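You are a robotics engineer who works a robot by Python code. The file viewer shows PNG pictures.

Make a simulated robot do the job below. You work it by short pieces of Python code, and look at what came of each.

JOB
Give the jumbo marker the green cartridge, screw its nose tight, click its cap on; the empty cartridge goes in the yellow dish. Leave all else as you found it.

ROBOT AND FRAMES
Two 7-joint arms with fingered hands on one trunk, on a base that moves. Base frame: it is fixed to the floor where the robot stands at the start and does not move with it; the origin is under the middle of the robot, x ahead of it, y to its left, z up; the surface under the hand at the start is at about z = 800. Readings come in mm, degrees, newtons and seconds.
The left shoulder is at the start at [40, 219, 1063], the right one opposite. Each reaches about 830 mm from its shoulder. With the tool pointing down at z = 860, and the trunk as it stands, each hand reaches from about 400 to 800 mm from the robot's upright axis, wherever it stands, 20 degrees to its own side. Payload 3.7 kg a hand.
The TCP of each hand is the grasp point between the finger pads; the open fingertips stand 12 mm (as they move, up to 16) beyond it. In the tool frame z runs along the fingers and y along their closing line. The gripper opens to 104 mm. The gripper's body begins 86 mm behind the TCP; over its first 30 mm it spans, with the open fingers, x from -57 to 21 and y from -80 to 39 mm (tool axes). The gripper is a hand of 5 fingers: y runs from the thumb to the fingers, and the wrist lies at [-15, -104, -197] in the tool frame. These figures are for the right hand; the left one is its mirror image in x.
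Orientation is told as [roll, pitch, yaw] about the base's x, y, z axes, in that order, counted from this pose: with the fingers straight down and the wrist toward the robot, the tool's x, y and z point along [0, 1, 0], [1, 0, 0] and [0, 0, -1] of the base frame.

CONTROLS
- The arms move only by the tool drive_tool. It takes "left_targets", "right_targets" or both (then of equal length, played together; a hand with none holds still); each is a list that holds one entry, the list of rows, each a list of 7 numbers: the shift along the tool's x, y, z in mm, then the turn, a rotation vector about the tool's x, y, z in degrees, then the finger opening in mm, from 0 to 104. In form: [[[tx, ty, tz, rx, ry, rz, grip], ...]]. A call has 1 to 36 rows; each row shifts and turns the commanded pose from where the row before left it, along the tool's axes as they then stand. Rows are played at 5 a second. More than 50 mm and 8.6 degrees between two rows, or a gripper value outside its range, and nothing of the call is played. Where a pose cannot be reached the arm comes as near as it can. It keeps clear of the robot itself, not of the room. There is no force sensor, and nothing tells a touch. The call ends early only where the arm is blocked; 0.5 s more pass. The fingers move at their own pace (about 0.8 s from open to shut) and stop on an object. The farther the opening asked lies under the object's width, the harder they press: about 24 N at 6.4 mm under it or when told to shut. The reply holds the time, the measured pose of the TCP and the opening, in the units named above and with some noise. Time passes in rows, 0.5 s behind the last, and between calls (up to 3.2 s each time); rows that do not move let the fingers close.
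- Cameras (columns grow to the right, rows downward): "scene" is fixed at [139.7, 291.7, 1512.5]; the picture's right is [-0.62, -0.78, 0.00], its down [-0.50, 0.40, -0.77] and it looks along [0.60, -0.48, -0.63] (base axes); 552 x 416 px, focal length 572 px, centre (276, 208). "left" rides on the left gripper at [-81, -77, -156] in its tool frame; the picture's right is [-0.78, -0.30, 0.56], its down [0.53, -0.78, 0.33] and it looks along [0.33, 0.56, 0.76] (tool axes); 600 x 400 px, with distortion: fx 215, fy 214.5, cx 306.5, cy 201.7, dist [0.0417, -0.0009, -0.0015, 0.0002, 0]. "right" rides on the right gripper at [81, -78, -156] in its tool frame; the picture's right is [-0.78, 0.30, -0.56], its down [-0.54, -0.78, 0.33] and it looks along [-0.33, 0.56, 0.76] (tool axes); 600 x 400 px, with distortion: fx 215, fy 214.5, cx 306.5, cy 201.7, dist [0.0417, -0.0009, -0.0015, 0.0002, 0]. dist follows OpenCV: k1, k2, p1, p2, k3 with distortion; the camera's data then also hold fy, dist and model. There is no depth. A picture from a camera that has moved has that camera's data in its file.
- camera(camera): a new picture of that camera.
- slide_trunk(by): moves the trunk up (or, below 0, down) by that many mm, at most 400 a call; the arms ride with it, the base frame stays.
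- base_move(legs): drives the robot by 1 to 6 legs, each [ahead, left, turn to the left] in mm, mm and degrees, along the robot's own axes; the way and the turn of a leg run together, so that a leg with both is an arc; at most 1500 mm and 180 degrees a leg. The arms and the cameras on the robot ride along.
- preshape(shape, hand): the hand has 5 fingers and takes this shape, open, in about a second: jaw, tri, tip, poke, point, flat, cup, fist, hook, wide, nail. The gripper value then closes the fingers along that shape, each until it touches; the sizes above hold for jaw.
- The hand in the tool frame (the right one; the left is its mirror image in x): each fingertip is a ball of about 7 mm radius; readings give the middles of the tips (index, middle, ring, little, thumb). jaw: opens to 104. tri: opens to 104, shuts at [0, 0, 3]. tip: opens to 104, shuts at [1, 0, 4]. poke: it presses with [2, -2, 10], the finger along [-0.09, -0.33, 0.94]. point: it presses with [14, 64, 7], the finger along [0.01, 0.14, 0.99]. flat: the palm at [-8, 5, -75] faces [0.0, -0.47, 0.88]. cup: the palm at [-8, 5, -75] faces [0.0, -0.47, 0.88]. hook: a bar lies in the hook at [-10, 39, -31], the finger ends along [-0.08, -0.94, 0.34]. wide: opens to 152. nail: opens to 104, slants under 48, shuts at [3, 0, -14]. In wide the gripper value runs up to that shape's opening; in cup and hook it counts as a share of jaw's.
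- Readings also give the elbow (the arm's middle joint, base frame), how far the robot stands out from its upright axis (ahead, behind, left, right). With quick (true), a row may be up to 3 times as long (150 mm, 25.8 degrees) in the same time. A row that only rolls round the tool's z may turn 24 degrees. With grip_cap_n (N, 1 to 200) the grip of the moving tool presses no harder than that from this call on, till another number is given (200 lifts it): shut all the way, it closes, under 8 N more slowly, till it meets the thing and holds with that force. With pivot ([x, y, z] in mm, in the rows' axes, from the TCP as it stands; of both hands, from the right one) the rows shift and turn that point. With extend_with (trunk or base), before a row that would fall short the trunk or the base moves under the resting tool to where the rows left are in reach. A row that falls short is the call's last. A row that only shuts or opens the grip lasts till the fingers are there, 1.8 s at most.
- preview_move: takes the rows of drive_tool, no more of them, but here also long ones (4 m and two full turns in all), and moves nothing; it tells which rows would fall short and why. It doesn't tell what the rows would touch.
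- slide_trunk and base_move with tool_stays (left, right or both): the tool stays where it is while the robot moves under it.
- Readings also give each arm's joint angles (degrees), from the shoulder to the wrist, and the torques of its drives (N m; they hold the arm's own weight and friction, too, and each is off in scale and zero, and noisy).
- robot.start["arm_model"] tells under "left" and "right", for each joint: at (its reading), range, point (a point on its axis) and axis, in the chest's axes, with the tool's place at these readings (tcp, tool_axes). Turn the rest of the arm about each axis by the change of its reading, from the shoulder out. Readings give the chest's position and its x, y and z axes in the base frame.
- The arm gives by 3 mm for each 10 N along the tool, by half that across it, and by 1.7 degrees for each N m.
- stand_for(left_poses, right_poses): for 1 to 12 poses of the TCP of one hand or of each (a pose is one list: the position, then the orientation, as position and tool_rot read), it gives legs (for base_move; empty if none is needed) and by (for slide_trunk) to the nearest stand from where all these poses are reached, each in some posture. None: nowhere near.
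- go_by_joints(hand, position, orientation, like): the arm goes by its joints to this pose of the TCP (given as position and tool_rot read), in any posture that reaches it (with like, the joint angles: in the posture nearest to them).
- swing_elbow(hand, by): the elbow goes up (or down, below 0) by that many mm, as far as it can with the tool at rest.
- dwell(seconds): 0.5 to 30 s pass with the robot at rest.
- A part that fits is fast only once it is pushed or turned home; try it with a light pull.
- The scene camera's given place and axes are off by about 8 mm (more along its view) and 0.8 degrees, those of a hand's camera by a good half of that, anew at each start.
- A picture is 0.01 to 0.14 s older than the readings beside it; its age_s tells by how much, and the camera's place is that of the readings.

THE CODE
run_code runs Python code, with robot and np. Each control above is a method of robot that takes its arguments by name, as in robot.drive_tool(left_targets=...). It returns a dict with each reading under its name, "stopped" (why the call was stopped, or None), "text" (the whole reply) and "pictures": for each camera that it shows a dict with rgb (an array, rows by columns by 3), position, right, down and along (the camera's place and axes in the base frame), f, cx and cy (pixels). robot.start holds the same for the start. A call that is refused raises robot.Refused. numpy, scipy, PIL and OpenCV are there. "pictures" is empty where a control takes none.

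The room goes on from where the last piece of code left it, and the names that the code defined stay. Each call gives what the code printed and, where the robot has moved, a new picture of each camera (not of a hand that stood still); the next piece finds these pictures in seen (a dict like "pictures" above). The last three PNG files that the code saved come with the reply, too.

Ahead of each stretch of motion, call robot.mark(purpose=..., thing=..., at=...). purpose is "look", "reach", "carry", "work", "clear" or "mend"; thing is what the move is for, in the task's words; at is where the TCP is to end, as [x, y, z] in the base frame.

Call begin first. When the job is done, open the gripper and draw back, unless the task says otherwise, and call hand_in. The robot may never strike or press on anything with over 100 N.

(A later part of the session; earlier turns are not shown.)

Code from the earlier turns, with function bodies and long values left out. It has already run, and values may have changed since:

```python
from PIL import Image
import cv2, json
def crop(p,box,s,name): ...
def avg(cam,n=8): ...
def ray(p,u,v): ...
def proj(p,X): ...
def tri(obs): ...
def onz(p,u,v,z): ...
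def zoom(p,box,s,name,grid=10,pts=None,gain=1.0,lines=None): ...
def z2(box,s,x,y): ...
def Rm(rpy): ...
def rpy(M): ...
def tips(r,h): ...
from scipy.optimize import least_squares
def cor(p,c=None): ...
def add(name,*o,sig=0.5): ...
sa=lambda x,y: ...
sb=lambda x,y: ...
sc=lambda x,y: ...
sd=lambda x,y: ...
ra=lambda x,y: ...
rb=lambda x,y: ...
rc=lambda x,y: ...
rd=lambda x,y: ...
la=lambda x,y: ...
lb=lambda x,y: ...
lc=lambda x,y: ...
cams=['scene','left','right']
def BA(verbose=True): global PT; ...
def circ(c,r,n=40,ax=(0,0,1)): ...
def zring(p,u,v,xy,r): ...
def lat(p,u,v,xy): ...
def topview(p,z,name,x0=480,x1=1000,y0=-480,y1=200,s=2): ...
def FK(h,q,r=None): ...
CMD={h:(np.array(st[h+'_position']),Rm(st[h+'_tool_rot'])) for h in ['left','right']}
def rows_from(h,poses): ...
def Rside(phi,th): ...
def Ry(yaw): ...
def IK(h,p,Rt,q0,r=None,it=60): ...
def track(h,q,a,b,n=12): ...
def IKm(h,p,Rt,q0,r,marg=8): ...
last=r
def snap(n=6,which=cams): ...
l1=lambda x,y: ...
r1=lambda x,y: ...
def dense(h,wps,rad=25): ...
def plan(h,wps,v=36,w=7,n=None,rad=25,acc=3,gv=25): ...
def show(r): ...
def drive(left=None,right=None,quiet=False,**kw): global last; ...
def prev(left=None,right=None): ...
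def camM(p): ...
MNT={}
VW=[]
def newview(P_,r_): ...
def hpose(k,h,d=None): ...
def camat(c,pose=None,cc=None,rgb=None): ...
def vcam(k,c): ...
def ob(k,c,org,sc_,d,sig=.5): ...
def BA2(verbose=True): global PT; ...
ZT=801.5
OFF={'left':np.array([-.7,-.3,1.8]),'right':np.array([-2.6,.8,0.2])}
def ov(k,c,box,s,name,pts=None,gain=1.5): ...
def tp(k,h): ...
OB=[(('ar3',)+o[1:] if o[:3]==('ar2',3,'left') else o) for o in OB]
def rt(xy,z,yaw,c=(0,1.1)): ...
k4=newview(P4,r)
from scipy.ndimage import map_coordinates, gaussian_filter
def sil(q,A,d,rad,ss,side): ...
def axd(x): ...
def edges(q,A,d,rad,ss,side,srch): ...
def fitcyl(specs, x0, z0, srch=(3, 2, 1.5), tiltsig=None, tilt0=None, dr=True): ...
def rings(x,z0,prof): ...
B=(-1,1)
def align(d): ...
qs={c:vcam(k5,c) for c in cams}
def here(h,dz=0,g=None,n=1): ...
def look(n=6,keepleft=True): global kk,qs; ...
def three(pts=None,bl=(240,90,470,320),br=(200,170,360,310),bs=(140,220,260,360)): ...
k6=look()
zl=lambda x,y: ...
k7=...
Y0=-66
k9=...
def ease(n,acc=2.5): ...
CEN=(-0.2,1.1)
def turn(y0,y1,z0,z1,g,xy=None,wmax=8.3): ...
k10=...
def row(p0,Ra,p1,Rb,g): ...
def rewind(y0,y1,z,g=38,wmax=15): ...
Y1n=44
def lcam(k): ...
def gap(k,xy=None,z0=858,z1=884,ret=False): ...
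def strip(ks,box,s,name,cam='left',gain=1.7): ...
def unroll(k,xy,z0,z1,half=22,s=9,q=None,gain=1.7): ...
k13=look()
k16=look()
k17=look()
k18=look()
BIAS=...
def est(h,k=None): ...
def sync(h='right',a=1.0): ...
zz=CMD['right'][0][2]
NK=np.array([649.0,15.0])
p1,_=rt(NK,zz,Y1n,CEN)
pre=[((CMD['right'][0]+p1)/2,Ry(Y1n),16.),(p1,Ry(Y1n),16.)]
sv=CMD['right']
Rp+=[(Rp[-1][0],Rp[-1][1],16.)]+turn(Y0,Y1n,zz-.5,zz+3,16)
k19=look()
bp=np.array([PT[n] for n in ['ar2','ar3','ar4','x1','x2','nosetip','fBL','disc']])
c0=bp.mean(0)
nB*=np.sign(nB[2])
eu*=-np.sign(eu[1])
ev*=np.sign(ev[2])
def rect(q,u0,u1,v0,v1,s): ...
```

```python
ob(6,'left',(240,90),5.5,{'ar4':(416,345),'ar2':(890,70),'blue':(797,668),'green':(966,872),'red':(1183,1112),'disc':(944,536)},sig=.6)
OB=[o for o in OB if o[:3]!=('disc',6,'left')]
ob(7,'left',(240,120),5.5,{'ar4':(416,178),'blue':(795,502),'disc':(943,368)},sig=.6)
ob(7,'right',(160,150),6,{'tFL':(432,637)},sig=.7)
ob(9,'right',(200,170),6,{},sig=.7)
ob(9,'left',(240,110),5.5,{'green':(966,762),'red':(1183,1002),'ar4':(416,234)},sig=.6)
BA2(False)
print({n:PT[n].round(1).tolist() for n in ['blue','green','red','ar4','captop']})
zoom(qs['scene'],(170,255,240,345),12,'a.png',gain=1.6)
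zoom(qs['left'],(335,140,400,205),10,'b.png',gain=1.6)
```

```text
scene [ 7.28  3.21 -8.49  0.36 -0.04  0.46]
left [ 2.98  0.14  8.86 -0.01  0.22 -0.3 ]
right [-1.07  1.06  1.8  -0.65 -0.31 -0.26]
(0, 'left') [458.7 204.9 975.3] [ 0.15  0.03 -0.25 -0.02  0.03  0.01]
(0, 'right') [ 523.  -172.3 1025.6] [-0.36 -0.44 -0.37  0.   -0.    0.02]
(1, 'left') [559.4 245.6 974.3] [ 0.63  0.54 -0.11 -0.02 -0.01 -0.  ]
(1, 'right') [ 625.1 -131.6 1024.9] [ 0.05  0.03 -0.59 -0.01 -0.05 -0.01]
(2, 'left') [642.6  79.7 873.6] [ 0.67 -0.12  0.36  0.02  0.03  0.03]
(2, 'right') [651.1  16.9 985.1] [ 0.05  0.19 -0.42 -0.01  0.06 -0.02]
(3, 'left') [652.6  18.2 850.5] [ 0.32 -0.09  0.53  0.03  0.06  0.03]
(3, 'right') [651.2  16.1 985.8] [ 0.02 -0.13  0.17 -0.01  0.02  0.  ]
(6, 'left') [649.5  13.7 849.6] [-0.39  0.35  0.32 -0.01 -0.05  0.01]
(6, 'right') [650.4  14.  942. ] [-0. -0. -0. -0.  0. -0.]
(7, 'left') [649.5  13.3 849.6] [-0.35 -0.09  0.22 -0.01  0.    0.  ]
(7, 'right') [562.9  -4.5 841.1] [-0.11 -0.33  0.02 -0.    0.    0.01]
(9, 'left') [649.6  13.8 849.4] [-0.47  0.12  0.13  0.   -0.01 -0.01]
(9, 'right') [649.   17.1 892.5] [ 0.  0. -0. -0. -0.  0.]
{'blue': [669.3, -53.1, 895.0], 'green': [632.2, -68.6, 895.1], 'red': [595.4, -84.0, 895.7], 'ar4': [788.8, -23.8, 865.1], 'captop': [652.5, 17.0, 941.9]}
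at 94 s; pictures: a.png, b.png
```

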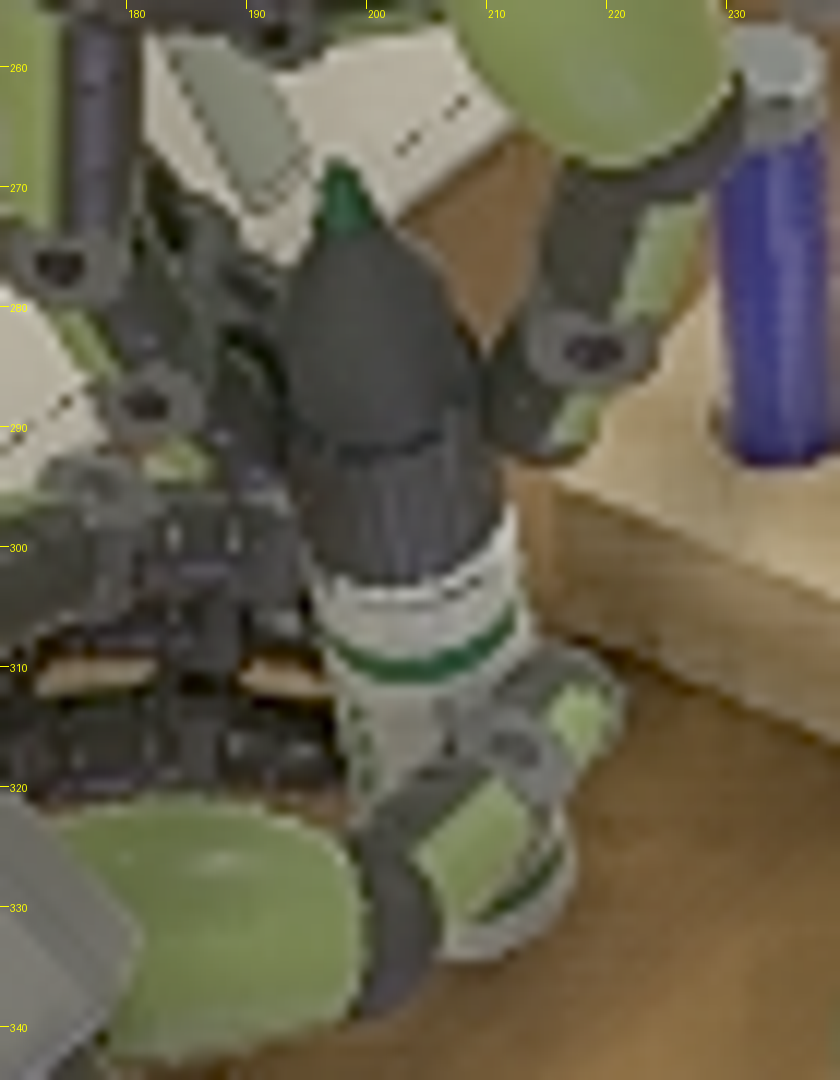

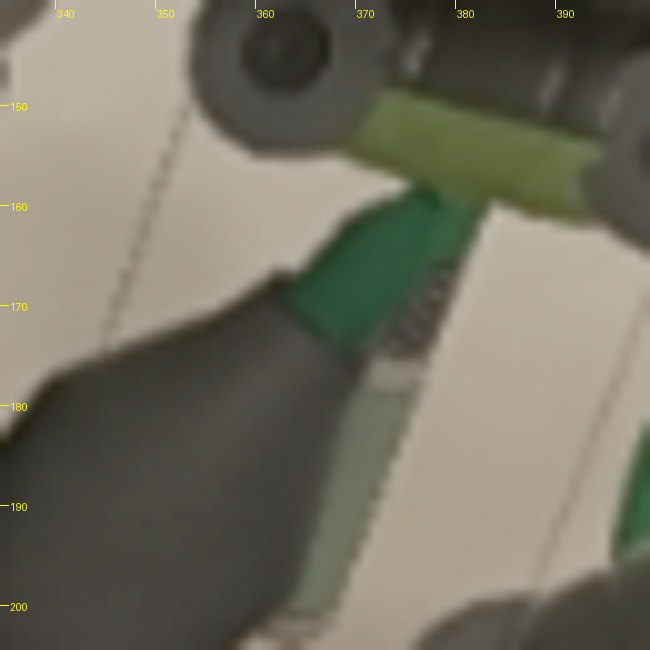

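```python
# generic registration: warp a reference view into the new view through known surfaces and match patches
def board_plane():
    bp=np.array([PT[n] for n in ['ar2','ar3','ar4','x1','x2','nosetip','fBL','disc']]); c0=bp.mean(0); n=np.linalg.svd(bp-c0)[2][2]; return c0,n*np.sign(n[2])
c0,nB=board_plane(); eu=np.cross([0,0,1],nB); eu/=np.linalg.norm(eu); eu*=-np.sign(eu[1]); ev=np.cross(nB,eu); ev*=np.sign(ev[2]); OB0=PT['x1']-nB*((PT['x1']-c0)@nB)
print({n:(round((PT[n]-OB0)@eu),round((PT[n]-OB0)@ev),round((PT[n]-OB0)@nB,1)) for n in ['ar2','ar3','ar4','x1','x2','nosetip','fBL','disc','bTR','bBL']})
def gray(q): return q['rgb'].astype(np.float32)@np.array([.4,.35,.25],np.float32)
def patch(q,g,C,e1,e2,half,s):
    a=np.arange(-half,half+1e-6,1/s); U,V=np.meshgrid(a,-a); uv=proj(q,C+np.outer(U.ravel(),e1)+np.outer(V.ravel(),e2)).astype(np.float32).reshape(*U.shape,2)
    H,W=g.shape
    if uv[...,0].min()<1 or uv[...,1].min()<1 or uv[...,0].max()>W-2 or uv[...,1].max()>H-2: return None
    return cv2.remap(g,uv[...,0],uv[...,1],cv2.INTER_CUBIC)
def match(qa,ga,qb,gb,C,e1,e2,half=9,sr=4,s=3,thr=.88):
    if (C-qb['position'])@qb['along']<60 or (C-qa['position'])@qa['along']<60: return None
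    T=patch(qa,ga,C,e1,e2,half,s); I=patch(qb,gb,C,e1,e2,half+sr,s)
    if T is None or I is None: return None
    T=cv2.GaussianBlur(T,(0,0),2); I=cv2.GaussianBlur(I,(0,0),2)
    gy,gx=np.gradient(T); e=np.linalg.eigvalsh([[(gx*gx).mean(),(gx*gy).mean()],[(gx*gy).mean(),(gy*gy).mean()]])
    if e[0]<.25 or e[0]<.1*e[1]: return None
    m=cv2.matchTemplate(I,T,cv2.TM_CCOEFF_NORMED); j,i=np.unravel_index(m.argmax(),m.shape)
    if m[j,i]<thr or not(0<i<m.shape[1]-1 and 0<j<m.shape[0]-1): return None
    di=.5*(m[j,i-1]-m[j,i+1])/(m[j,i-1]-2*m[j,i]+m[j,i+1]); dj=.5*(m[j-1,i]-m[j+1,i])/(m[j-1,i]-2*m[j,i]+m[j+1,i])
    return proj(qb,C+((i+di)/s-sr)*e1-((j+dj)/s-sr)*e2)[0]
BF=[OB0+u*eu+v*ev for u in range(-130,280,12) for v in range(-140,175,12)]
def register(k,h,refs,verbose=True):
    qb=vcam(k,h); gb=gray(qb); X=[];UV=[]
    for ka,ca in refs:
        qa=vcam(ka,ca); ga=gray(qa)
        for C in BF:
            m=match(qa,ga,qb,gb,C,eu,ev)
            if m is not None: X.append(C);UV.append(m)
        if ca==h and np.linalg.norm(qa['position']-qb['position'])<25:
            for n in ['blue','green','red','rFL','rNL','rNR','rNLb','tFL','cabF','bBL','bfoot','tBL','capT','hole_b','hole_g','hole_r']:
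                if n not in PT: continue
                for dz in ((0,-6) if n in('blue','green','red') else (0,)):
                    m=match(qa,ga,qb,gb,PT[n]+[0,0,dz],np.array(qa['right']),-np.array(qa['down']),half=10,thr=.93)
                    if m is not None: X+=[PT[n]+[0,0,dz]]*3;UV+=[m]*3
    X=np.array(X);UV=np.array(UV)
    if len(X)<4: print('no matches'); return
    def f(d): return np.r_[((proj(camat(h,hpose(k,h,d)),X)-UV)/.5).ravel()*min(1,np.sqrt(40/len(X))),d/[.9,.9,.9,.12,.12,.12]]
    s=least_squares(f,VW[k]['d'][h],loss='cauchy',f_scale=1); VW[k]['d'][h]=s.x
    if verbose: print('reg',k,h,len(X),'d',s.x.round(2),'tcp',hpose(k,h)[0].round(1),'med res',np.median(np.linalg.norm(proj(vcam(k,h),X)-UV,axis=1)).round(2))
PT['hole_b']=np.r_[PT['blue'][:2],831]; PT['hole_g']=np.r_[PT['green'][:2],831]; PT['hole_r']=np.r_[PT['red'][:2],831]
for k in (k6,k7,k10,k13,k16,k17,k18,k19): register(k,'left',[(k9,'left'),(k7,'left')])
for k in (k4,k7,k9,k10,k16,k18,k19): register(k,'right',[(2,'right'),(1,'right')]); print('   est',est('right',k).round(1))
qs={c:vcam(k19,c) for c in cams}
print('nib',tri([(qs['left'],*z2((335,140),10,432,190)),(qs['scene'],*z2((170,255),12,340,162)),(qs['right'],*z2((260,205),12,905,185))]))
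print('bottom',onz(qs['scene'],*z2((170,255),12,472,885),ZT))
```

```text
{'ar2': (67, 46, np.float64(-0.3)), 'ar3': (201, 59, np.float64(-0.4)), 'ar4': (-67, -69, np.float64(-0.5)), 'x1': (0, 0, np.float64(0.9)), 'x2': (134, 0, np.float64(1.1)), 'nosetip': (202, 96, np.float64(-0.4)), 'fBL': (-132, -131, np.float64(-0.2)), 'disc': (198, -72, np.float64(-0.2)), 'bTR': (276, 161, np.float64(0.8)), 'bBL': (-142, -141, np.float64(-4.9))}
reg 6 left 176 d [-0.51 -0.02  0.18  0.   -0.02 -0.01] tcp [649.4  13.3 849.4] med res 0.15
reg 7 left 319 d [-0.33 -0.01  0.22  0.   -0.   -0.01] tcp [649.5  13.4 849.6] med res 0.04
reg 10 left 132 d [-0.47 -0.    0.16  0.02 -0.03  0.06] tcp [649.9  13.1 849.5] med res 0.15
reg 13 left 127 d [ 0.09 -0.11  0.46 -0.03 -0.02 -0.06] tcp [649.3  12.8 849.6] med res 0.19
reg 16 left 127 d [-0.28 -0.35 -0.11  0.03 -0.03 -0.07] tcp [649.7  12.8 849.2] med res 0.16
reg 17 left 130 d [-0.88 -0.05  0.09 -0.03 -0.01  0.02] tcp [649.3  12.5 851.7] med res 0.23
reg 18 left 133 d [-0.38  0.08  0.05 -0.06 -0.02 -0.06] tcp [649.4  12.3 849.7] med res 0.19
reg 19 left 113 d [-0.24 -0.37  0.48  0.02  0.01 -0.04] tcp [649.6  13.1 849.5] med res 0.15
reg 4 right 234 d [-0.71 -0.19  0.24 -0.03 -0.01 -0.07] tcp [652.9  15.4 926.2] med res 0.31
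   est [653.3  15.4 926. ]
reg 7 right 83 d [-0.25 -0.57  0.02 -0.12 -0.07 -0.02] tcp [562.8  -4.8 841.1] med res 0.19
   est [563.2  -4.  841.1]
reg 9 right 79 d [ 0.  0. -0. -0. -0.  0.] tcp [649.   17.1 892.5] med res 1.24
   est [649.2  17.  892.6]
reg 10 right 41 d [-0.45 -0.69  0.07 -0.03 -0.03 -0.02] tcp [648.6  13.8 890.6] med res 0.36
   est [648.8  14.4 890.8]
reg 16 right 56 d [-0.05 -0.88 -0.22 -0.04 -0.04  0.01] tcp [649.8  12.  897.2] med res 0.36
   est [650.   12.3 897.3]
reg 18 right 56 d [-0.76 -0.36 -0.09 -0.06 -0.04 -0.01] tcp [648.6  10.1 897.7] med res 0.35
   est [649.2  10.2 897.7]
reg 19 right 58 d [ 0.29 -0.52  0.49 -0.05 -0.08  0.01] tcp [647.8  15.2 900. ] med res 0.32
   est [647.6  15.5 899.5]
nib (array([645.9,  21.2, 942.2]), [0.2, 0.6, 0.5])
bottom [649.9  13.5 801.5]
at 94 s; pictures: none, as the robot has not moved
```

```python
def look(n=6,reg=True):
    global qs,kk
    P_=snap(n); kk=newview(P_,last)
    VW[kk]['pose']['right']=(est('right'),VW[kk]['pose']['right'][1]); VW[kk]['pose']['left']=(est('left'),VW[kk]['pose']['left'][1])
    if reg:
        register(kk,'left',[(k9,'left'),(k7,'left')]); register(kk,'right',[(2,'right'),(1,'right')])
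    qs={c:vcam(kk,c) for c in cams}; return kk
def sync(h='right',a=1.0):
    e=hpose(kk,h)[0]; d=e-(CMD[h][0]+OFF[h]); CMD[h]=(CMD[h][0]+OFF[h]+a*d,CMD[h][1]); OFF[h]=np.zeros(3); print('sync',h,e.round(1),'was off by',d.round(1))
sync()
p=CMD['right'][0]; Rr=CMD['right'][1]
Rp=[(p+[1,-2,0],Rr,16.),(p+[2,-4.2,.5],Rr,16.),(p+[2,-4.2,3],Rr,16.),(p+[2,-4.2,5.5],Rr,16.)]
robot.mark(purpose="work",thing="nose",at=[float(x) for x in Rp[-1][0]])
r=drive(right=Rp); k20=look()
print(gap(k20,z1=892))
Image.fromarray(np.hstack([unroll(k,NK,835,955,half=18,s=9) for k in (k7,k18,k19,k20)])).save('a.png')
```

```text
sync right [647.8  15.2 900. ] was off by [-0.3  0.8 -0.7]
left [649.9, 12.7, 851.5] [-70.3, -2.7, 9.6] w 19.7 | err [-1.2 -2.   3.8] [-0.1  0.1 -0.3]
   tips [[-5.0, 14.9, 3.1], [11.1, 17.3, 3.0], [26.4, 14.1, 0.0], [43.1, 13.2, -12.0], [0.0, -17.7, 2.9]] 
   q [28.9, 21.6, -37.6, 103.3, 33.0, -35.6, 78.7] elbow [298.6, 362.4, 804.5] tq [9.68, 2.12, 2.79, 2.85, -0.12, -0.33, -0.33]
right [650.6, 11.1, 903.4] [0.1, 0.1, 43.8] w 19.3 | err [ 0.8  0.1 -2.1] [ 0.   0.1 -0.2]
   tips [[9.5, 18.8, 3.6], [-7.5, 15.2, 4.2], [-25.5, -5.1, -65.2], [-37.8, -5.2, -70.2], [0.6, -15.4, 3.4]] 
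   q [102.7, 29.3, -100.5, 91.3, -92.0, 50.7, -158.1] elbow [422.8, -314.9, 1121.7] tq [20.04, 1.68, 8.97, -1.92, -0.41, -1.1, -0.22]
t 95.0 chest [104.1, 38.7, 1060.1] stopped: None
reg 20 left 126 d [ 0.03 -0.08 -0.25  0.   -0.03  0.01] tcp [649.4  12.3 851.3] med res 0.22
reg 20 right 66 d [-0.26 -0.31  0.18 -0.14 -0.06  0.  ] tcp [649.6  11.5 903.1] med res 0.36
(np.float64(865.95), np.float64(879.45), np.float64(13.5))
at 95 s; pictures: scene, right, a.png
```

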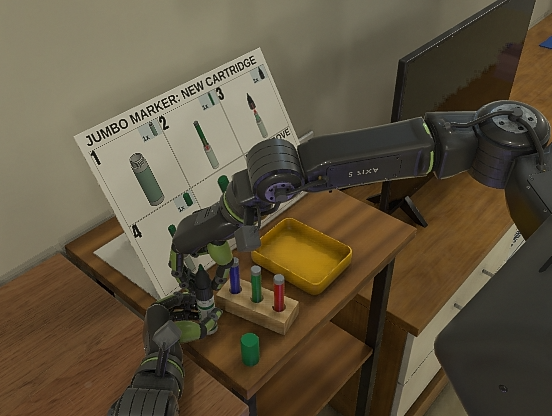

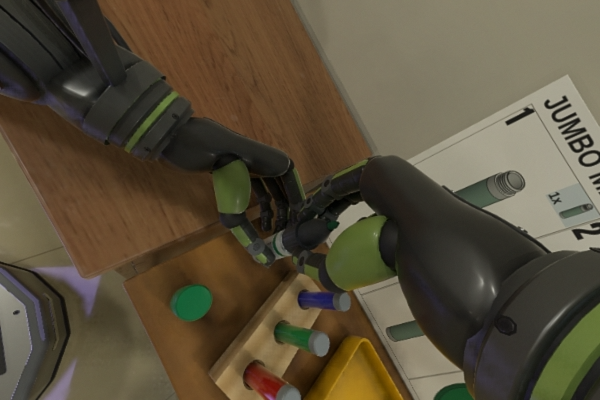

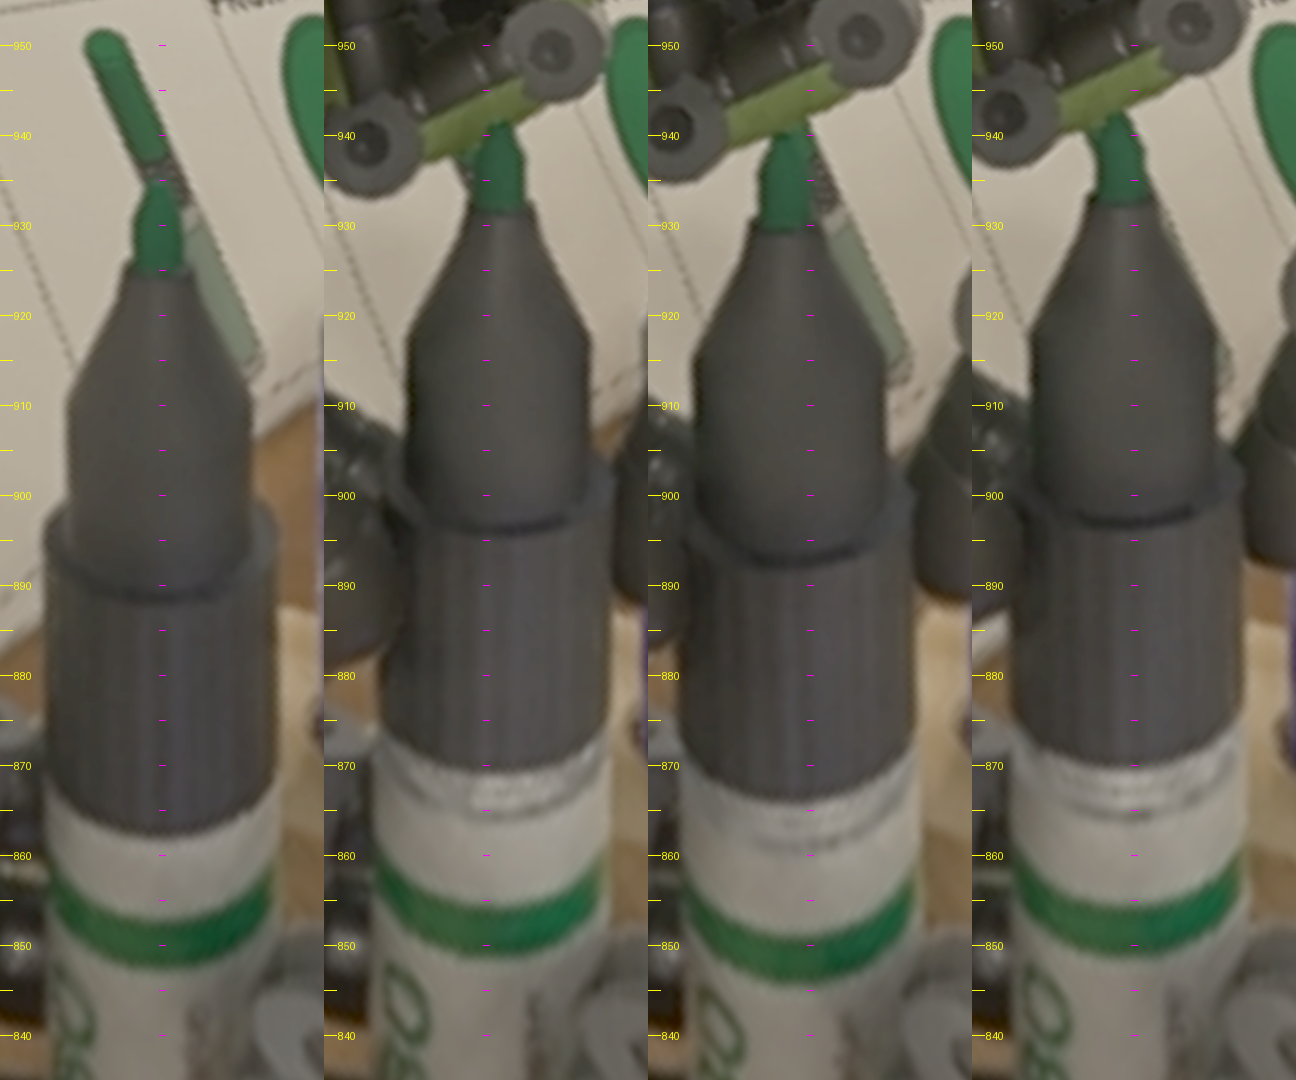

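```python
def turn(y0,y1,z0,z1,g,xy=None,wmax=8.3,c0=CEN,c1=CEN):
    n=2
    while np.diff(np.r_[0,ease(n)]).max()*abs(y1-y0)>wmax: n+=1
    return [(*rt(NK if xy is None else xy,z0+(z1-z0)*u,y0+(y1-y0)*u,np.array(c0)*(1-u)+np.array(c1)*u),float(g)) for u in ease(n)]
def stroke_open(zs,ze,relief):
    pre=here('right',-relief)
    sv=CMD['right']; CMD['right']=(pre[-1][0],pre[-1][1]); Rp=pre+rewind(Y1n,Y0,zs); CMD['right']=sv
    Rp+=[(Rp[-1][0],Rp[-1][1],16.)]+turn(Y0,Y1n,zs,ze,16,c1=(2,1.6))
    robot.mark(purpose="work",thing="nose",at=[float(x) for x in Rp[-1][0]])
    return drive(right=Rp)
sync(a=.7)
r=stroke_open(897,902,4); k21=look()
print(gap(k21,z1=892))
Image.fromarray(np.hstack([unroll(k,NK,835,955,half=18,s=9) for k in (k7,k20,k21)])).save('a.png')
```

```text
sync right [649.6  11.5 903.1] was off by [-0.1  0.5 -2.4]
left [649.9, 13.7, 846.6] [-70.1, -2.5, 9.6] w 19.2 | err [-1.2 -1.  -1.1] [ 0.1  0.4 -0.3]
   tips [[-5.9, 13.7, 4.3], [10.8, 16.7, 2.5], [27.8, 14.2, 0.1], [43.1, 13.2, -12.0], [0.0, -17.7, 2.9]] 
   q [28.8, 21.6, -37.7, 103.1, 33.1, -35.4, 78.7] elbow [298.7, 365.3, 808.1] tq [11.59, 0.29, 4.91, 5.47, -0.1, 1.03, -0.11]
right [650.5, 10.3, 906.5] [0.1, 0.1, 44.0] w 19.0 | err [ 1.3 -2.1  4.5] [ 0.   0.1 -0. ]
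   tips [[8.8, 16.5, 4.8], [-8.5, 13.9, 3.5], [-24.5, -3.7, -64.7], [-37.3, -5.8, -71.7], [0.2, -18.7, 3.1]] 
   q [102.5, 29.4, -99.7, 91.3, -92.2, 51.1, -158.3] elbow [421.6, -316.0, 1118.8] tq [16.15, 1.83, 6.23, -0.98, -0.33, -0.56, -0.15]
t 103.0 chest [104.1, 38.6, 1060.5] stopped: None
reg 21 left 123 d [ 0.4   0.25  0.   -0.01 -0.05 -0.05] tcp [649.6  12.8 848.4] med res 0.18
reg 21 right 75 d [-0.35 -0.34 -0.55 -0.04 -0.04 -0.02] tcp [649.4  11.6 905.9] med res 0.34
(np.float64(863.8), np.float64(881.4), np.float64(17.6))
at 103 s; pictures: scene, left, a.png
```

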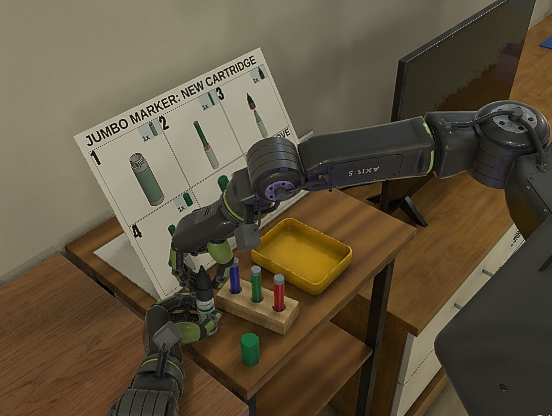

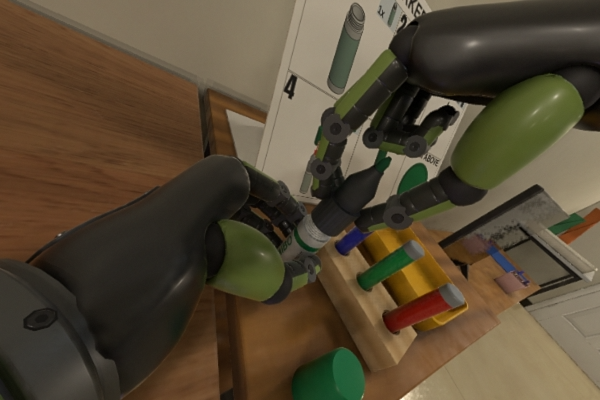

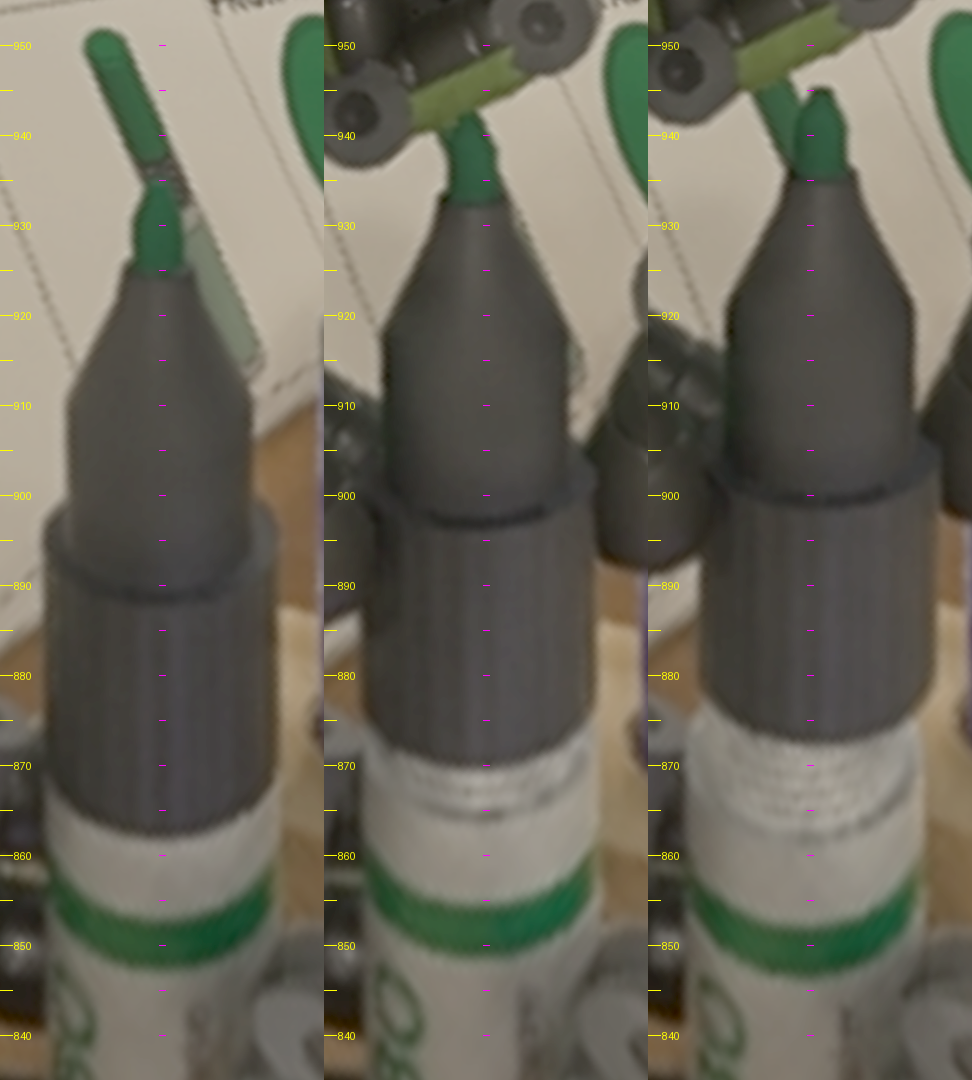

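```python
p=CMD['right'][0]; Rr=CMD['right'][1]
Rp=plan('right',[(p+[0.5,0.8,40],Rr,16)],v=10)
robot.mark(purpose="carry",thing="nose",at=[float(x) for x in Rp[-1][0]])
r=drive(right=Rp); k22=look()
three(bl=(260,90,470,300),br=(220,180,360,300),bs=(150,220,260,350))
```

```text
left [650.1, 14.2, 847.0] [-70.2, -2.5, 9.6] w 19.4 | err [-1.  -0.5 -0.7] [-0.   0.4 -0.3]
   tips [[-5.4, 15.4, 3.6], [9.9, 17.8, 4.2], [26.8, 14.8, -0.5], [43.1, 13.2, -12.0], [-0.8, -17.1, 3.1]] 
   q [28.8, 21.7, -37.7, 103.1, 33.2, -35.3, 78.6] elbow [298.7, 365.3, 808.1] tq [11.59, -1.03, 3.72, 5.51, 0.11, 1.1, -0.15]
right [648.3, 10.1, 944.9] [0.1, 0.1, 43.9] w 18.6 | err [-1.4 -3.1  2.9] [ 0.   0.1 -0.1]
   tips [[8.8, 16.5, 4.8], [-8.3, 13.3, 4.0], [-24.5, -3.7, -64.7], [-37.3, -5.8, -71.7], [0.2, -18.7, 3.1]] 
   q [105.6, 29.2, -97.1, 90.0, -88.3, 55.4, -160.0] elbow [418.6, -315.6, 1136.8] tq [16.74, 1.34, 6.02, -0.83, -0.3, -0.85, -0.08]
t 104.9 chest [104.1, 38.7, 1060.5] stopped: None
reg 22 left 162 d [ 0.13 -0.69  0.09 -0.03 -0.09 -0.  ] tcp [649.8  13.3 848.8] med res 0.21
reg 22 right 90 d [ 0.04  0.4   0.21 -0.07 -0.04  0.03] tcp [648.7  11.8 945.5] med res 0.25
at 105 s; pictures: scene, right, a.png, b.png, c.png
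```

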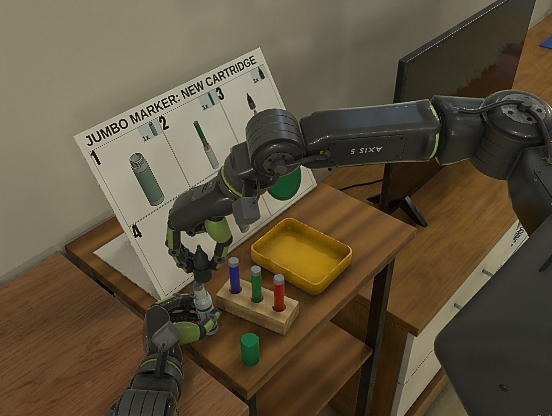

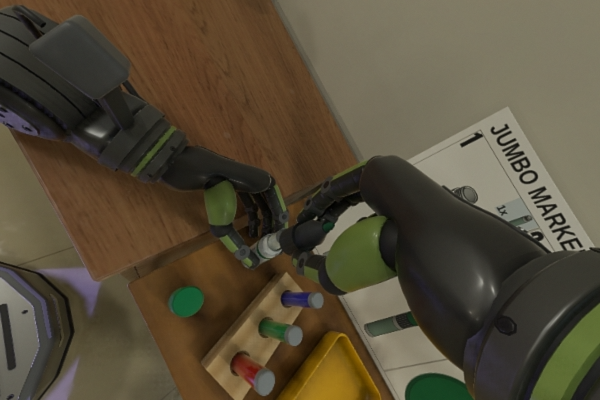

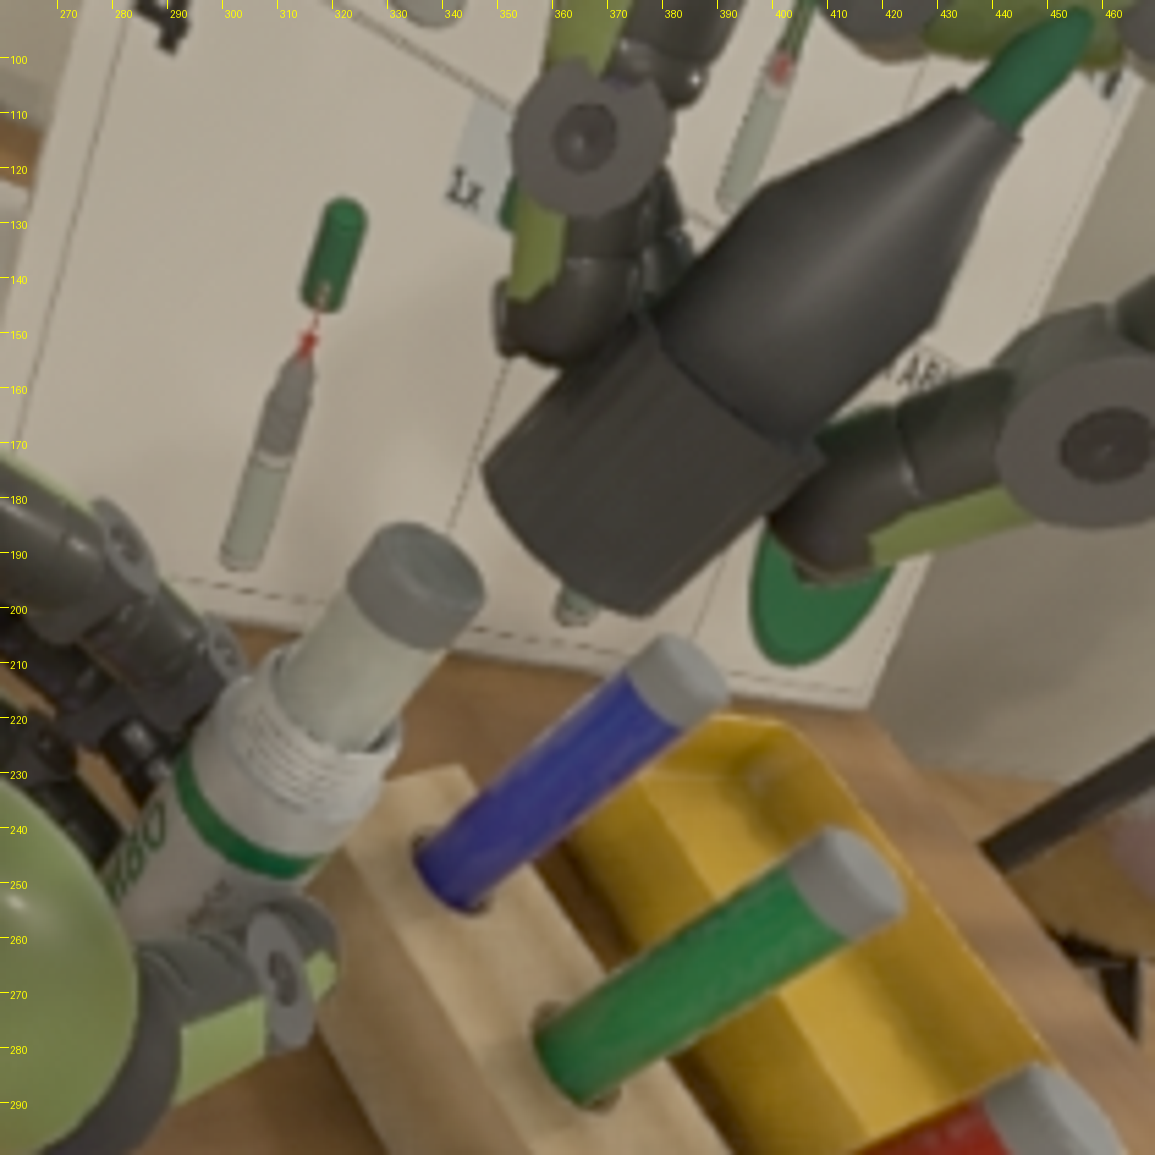

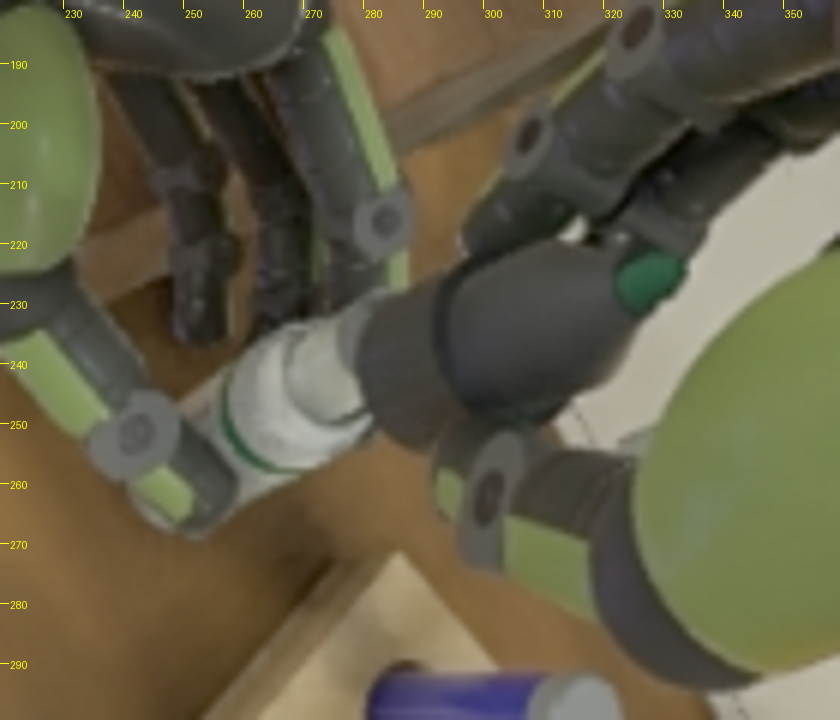

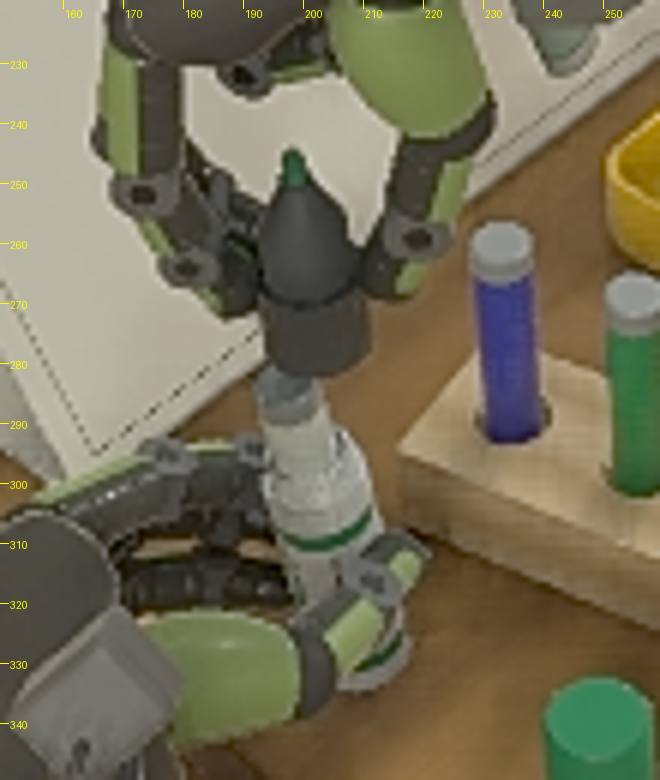

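```python
def fpts(q,x,z0,ft):
    d=axd(x); A=np.array([x[0],x[1],z0])+d*x[4]
    if ft[0]=='sil':
        _,rad,a,b,sd=ft; ss=np.arange(a,b+.01,1.)-z0; X=sil(q,A,d,rad,ss,sd); return X,X+.3*d
    _,rad,z,a0,a1=ft; C=A+d*(z-z0); w=q['position']-C; w-=d*(w@d); e=w/np.linalg.norm(w); t=np.cross(d,e)
    an=np.radians(np.arange(a0,a1+.01,5.)); f=lambda an:C+rad*(np.outer(np.cos(an),e)+np.outer(np.sin(an),t))
    return f(an),f(an+.02)
def find(q,X,X2,srch):
    uv=proj(q,X); tg=proj(q,X2)-uv; tg/=np.linalg.norm(tg,axis=1,keepdims=True); nr=np.c_[-tg[:,1],tg[:,0]]
    o=np.arange(-srch-1,srch+1.01,.2); img=q['rgb'].astype(float); UV=uv.copy(); W=np.zeros(len(uv))
    for i in range(len(uv)):
        pr=0
        for a in (-.7,0,.7):
            pp=uv[i]+a*tg[i]+np.outer(o,nr[i]); pr=pr+np.stack([map_coordinates(img[...,c],[pp[:,1],pp[:,0]],order=1) for c in range(3)],1)/3
        g=gaussian_filter(np.linalg.norm(pr[6:]-pr[:-6],axis=1),1.2); oo=o[3:-3]; j=np.argmax(g*np.exp(-.5*(oo/(1.2*srch))**2))
        if 0<j<len(g)-1 and g[j]>6:
            dj=np.clip(.5*(g[j-1]-g[j+1])/(g[j-1]-2*g[j]+g[j+1]-1e-9),-1,1); UV[i]=uv[i]+(oo[j]+.2*dj)*nr[i]; W[i]=min(1,g[j]/25)
    return UV,nr,W
def fit(feats,x0,z0,srch=(2.5,1.6,1.2),sig=(9,9,9,9,9),pts=None,name=''):
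    x=np.array(list(x0)+[0]*(5-len(x0)),float); xi=x.copy(); sg=np.array(sig,float)*[1,1,np.pi/180,np.pi/180,1]
    for sr in srch:
        E=[(q,ft,*find(q,*fpts(q,x,z0,ft),sr)) for q,ft in feats]
        def f(x):
            r=[((proj(q,fpts(q,x,z0,ft)[0])-uv)*n).sum(1)*w for q,ft,uv,n,w in E]
            for q,z,uv,w in (pts or []): r.append(np.repeat(proj(q,np.array([x[0],x[1],z0])+axd(x)*(x[4]+z-z0))[0]-uv,w))
            return np.concatenate(r+[(x-xi)/sg])
        x=least_squares(f,x,loss='cauchy',f_scale=.5,x_scale=[1,1,.01,.01,1]).x
    info=[(q['cam'][0],ft[0][0],ft[2],round(float(np.median((((proj(q,fpts(q,x,z0,ft)[0])-uv)*n).sum(1))[w>0])),2) if (w>0).any() else None) for q,ft,uv,n,w in E]
    print(name,'at z',z0,x[:2].round(2),'tilt',np.degrees(x[2:4]).round(2),'dz',x[4].round(2),'\n    ',info)
    return x
def rings(x,z0,prof):
    d=axd(x); A=np.array([x[0],x[1],z0])+d*(x[4] if len(x)>4 else 0); return np.vstack([circ(A+d*(z-z0),r_,ax=d,n=32) for z,r_ in prof])
Lq,Rq,Sq=qs['left'],qs['right'],qs['scene']
print('cart top',tri([(Lq,*z2((260,90),5.5,425,570)),(Sq,*z2((150,220),6,287,390))]))
print('nib',tri([(Lq,*z2((260,90),5.5,1085,12)),(Sq,*z2((150,220),6,293,150)),(Rq,*z2((220,180),6,678,270))]))
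def barrel_feats(qs):
    Lq,Rq,Sq=qs['left'],qs['right'],qs['scene']
    return [(Lq,('ring',13,864.6,-60,60)),(Lq,('ring',13,860.3,-60,60)),(Lq,('sil',13,858,872,1)),(Lq,('sil',13,866,872,-1)),
            (Sq,('ring',13,801.5,-10,70)),(Sq,('sil',13,858,872,1)),(Sq,('sil',13,850,868,-1)),(Sq,('ring',13,864.6,-55,55)),(Sq,('ring',13,860.3,-55,55))]
for k in (k7,k19):
    fit(barrel_feats({c:vcam(k,c) for c in cams}),[649.4,14.5,0,0.01],865,sig=(9,9,9,9,.5),name='k%d'%k)
xb=fit(barrel_feats(qs)+[(Rq,('ring',13,862.5,-50,50)),(Rq,('sil',13,850,872,1))],[650,17,.01,.05],865,sig=(9,9,9,9,.5),name='barrel')
pts=rings(xb,865,[(ZT,13),(864.6,13),(873,13),(883,11),(905,8)])
ov(kk,'left',(275,170,365,265),11,'a.png',pts); ov(kk,'right',(230,210,300,280),11,'b.png',pts); ov(kk,'scene',(180,270,230,340),12,'c.png',pts)
```

```text
cart top (array([650.5,  22.9, 906.9]), [0.0, 0.0])
nib (array([645.4,  15.7, 985. ]), [0.2, 0.3, 0.1])
k7 at z 865 [648.7   14.76] tilt [-0.64  0.57] dz -0.06 
     [('l', 'r', 864.6, 0.17), ('l', 'r', 860.3, -0.78), ('l', 's', 858, 0.37), ('l', 's', 866, -0.19), ('s', 'r', 801.5, 0.02), ('s', 's', 858, -0.17), ('s', 's', 850, 0.04), ('s', 'r', 864.6, 0.27), ('s', 'r', 860.3, -0.13)]
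k19 at z 865 [647.73  16.9 ] tilt [-2.    3.11] dz 1.1 
     [('l', 'r', 864.6, 0.1), ('l', 'r', 860.3, -0.72), ('l', 's', 858, -0.14), ('l', 's', 866, -0.18), ('s', 'r', 801.5, 0.02), ('s', 's', 858, 0.19), ('s', 's', 850, 0.12), ('s', 'r', 864.6, 0.43), ('s', 'r', 860.3, 0.03)]
barrel at z 865 [650.59  17.51] tilt [-0.    3.16] dz -0.61 
     [('l', 'r', 864.6, 0.15), ('l', 'r', 860.3, -0.78), ('l', 's', 858, -0.37), ('l', 's', 866, -0.36), ('s', 'r', 801.5, 0.09), ('s', 's', 858, 0.09), ('s', 's', 850, 0.06), ('s', 'r', 864.6, 0.35), ('s', 'r', 860.3, -0.06), ('r', 'r', 862.5, 0.85), ('r', 's', 850, 0.0)]
at 105 s; pictures: a.png, b.png, c.png
```

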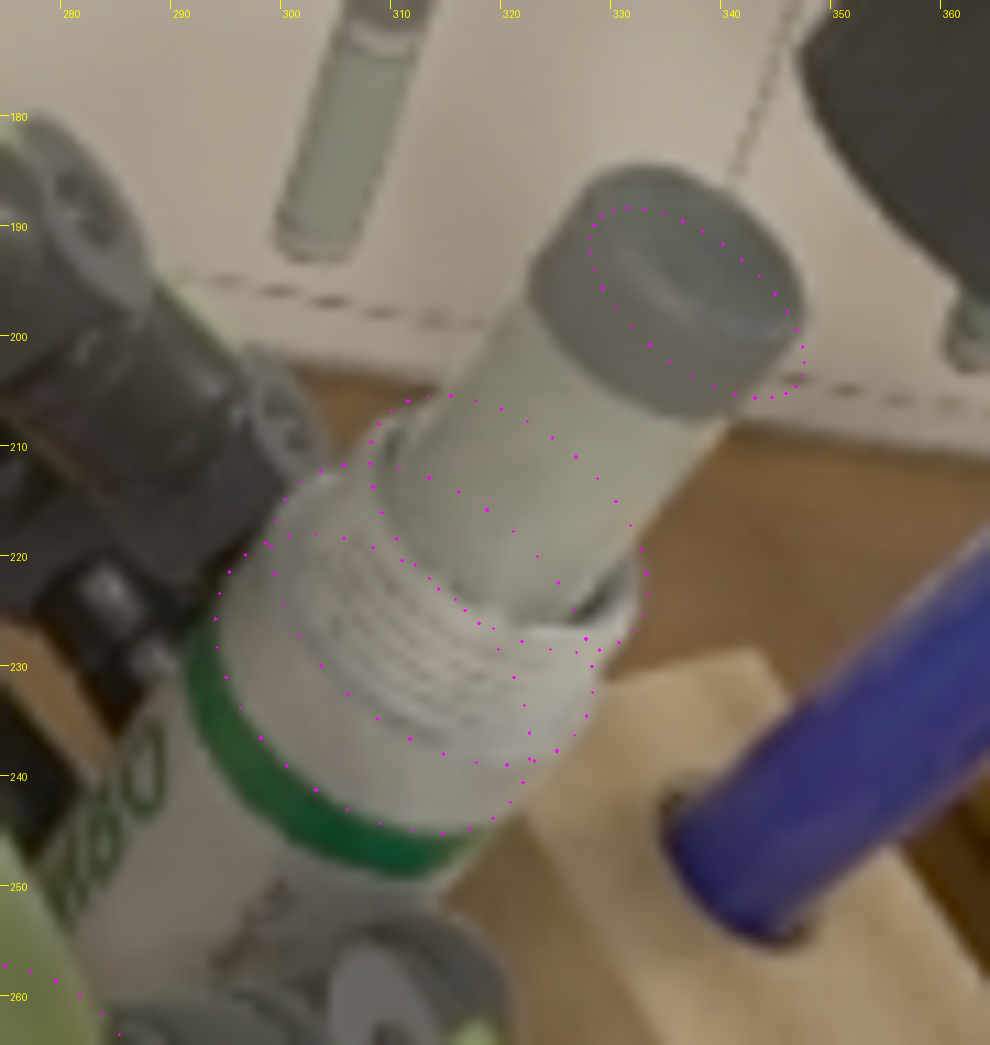

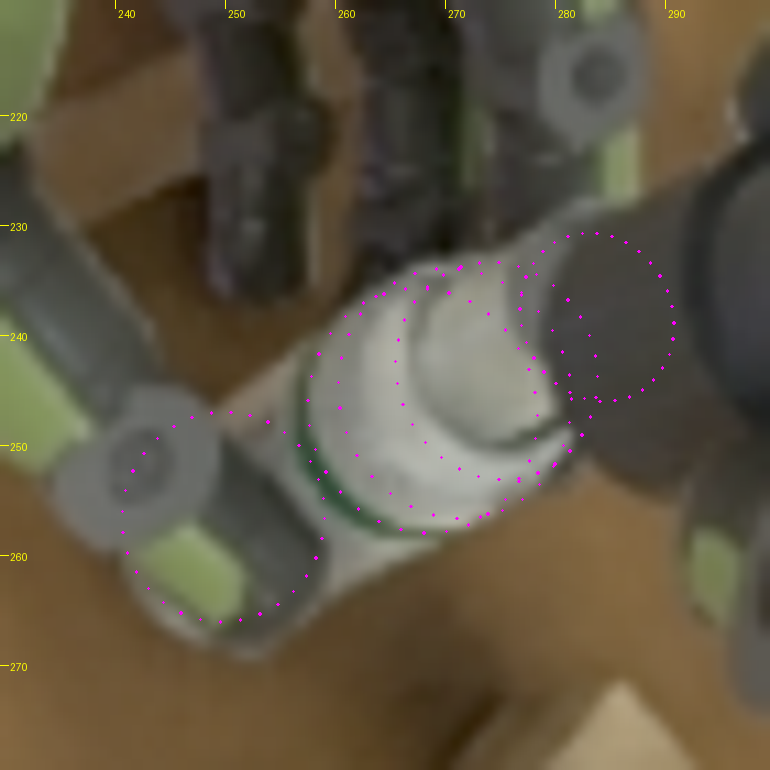

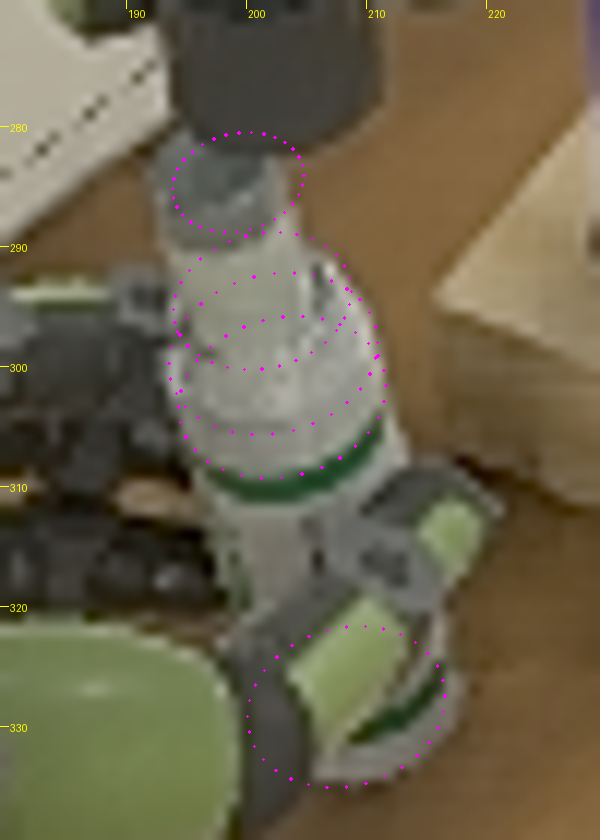

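```python
print('monitor corner',tri([(Sq,384,205),(Lq,439,245)]),tri([(Sq,399,63),(Lq,519,193)]))
sync(); sync('left')
NSP=np.array([660,-333.]); YN=-15
pns,Rns=rt(NSP,823.5,YN,(2.5,1.5))
p=CMD['right'][0]
Rp=plan('right',[(p+[1,-25,14],Ry(40),16,20),(pns+[0,25,128],Ry(YN+3),16,60),(pns+[0,0,45],Rns,16,10),(pns+[0,0,8],Rns,16)],v=38,w=7)
d=axd([0,0,*np.radians([0.8,4.2])]); Q=align(d); hdir=np.r_[d[:2]/np.linalg.norm(d[:2]),0]
piv=np.r_[np.array([649.9,13.2])+13*hdir[:2],ZT]
pl0=CMD['left'][0]; pnew=piv+Q@(pl0-piv); RL0=CMD['left'][1]; RL=Q@RL0
Lp=here('left',n=3)+plan('left',[(pnew,RL,16)],n=5); Lp+=[Lp[-1]]*(len(Rp)-len(Lp))
print(len(Rp),pl0,pnew)
if prev(Lp,Rp):
    robot.mark(purpose="carry",thing="nose",at=[float(x) for x in pns])
    r=drive(Lp,Rp); k23=look()
    three(bl=(260,150,420,300),br=(240,170,370,300),bs=(170,190,420,350))
```

```text
monitor corner (array([ 758.6, -479.9,  761.7]), [31.7, 31.7]) (array([ 873.5, -656.2,  967.2]), [5.2, 5.2])
sync right [648.7  11.8 945.5] was off by [-1.1 -1.4  3.5]
sync left [649.8  13.3 848.8] was off by [-0.5 -1.1 -0.7]
15 [649.84890746  13.2967446  848.75891385] [649.19757805   9.87726516 847.66684994]
every row is in reach
left [649.1, 9.6, 848.9] [-66.1, -4.1, 9.3] w 19.3 | err [-0.1 -0.3  1.2] [ 0.1  0.3 -0.3]
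   tips [[-6.3, 14.8, 4.2], [9.9, 17.8, 4.2], [26.8, 14.8, -0.5], [43.1, 13.2, -12.0], [-0.5, -16.9, 2.8]] 
   q [29.8, 21.4, -38.4, 103.7, 30.5, -38.6, 78.0] elbow [304.9, 363.8, 813.7] tq [11.2, 0.18, 3.77, 4.9, -0.05, 0.9, -0.13]
right [657.9, -335.9, 834.4] [0.1, 0.1, -15.3] w 18.1 | err [-0.  -0.9  2.9] [ 0.1  0.1 -0.3]
   tips [[9.0, 16.2, 4.3], [-8.5, 13.0, 3.2], [-24.5, -3.7, -64.7], [-37.3, -5.8, -71.7], [0.2, -18.7, 3.1]] 
   q [101.6, 64.1, -111.0, 97.2, -118.4, 56.3, -120.0] elbow [299.3, -457.0, 1088.4] tq [12.94, -0.74, 6.25, 0.18, -0.56, -0.47, -0.13]
t 109.1 chest [103.1, 37.9, 1063.6] stopped: None
reg 23 left 278 d [ 0.29  0.42 -0.98  0.03  0.   -0.01] tcp [649.3  10.3 848.2] med res 0.12
reg 23 right 7 d [ 0.28  1.2   0.14 -0.01 -0.01  0.03] tcp [ 658.  -333.4  834.1] med res 0.56
at 109 s; pictures: scene, right, left, a.png, b.png, c.png
```

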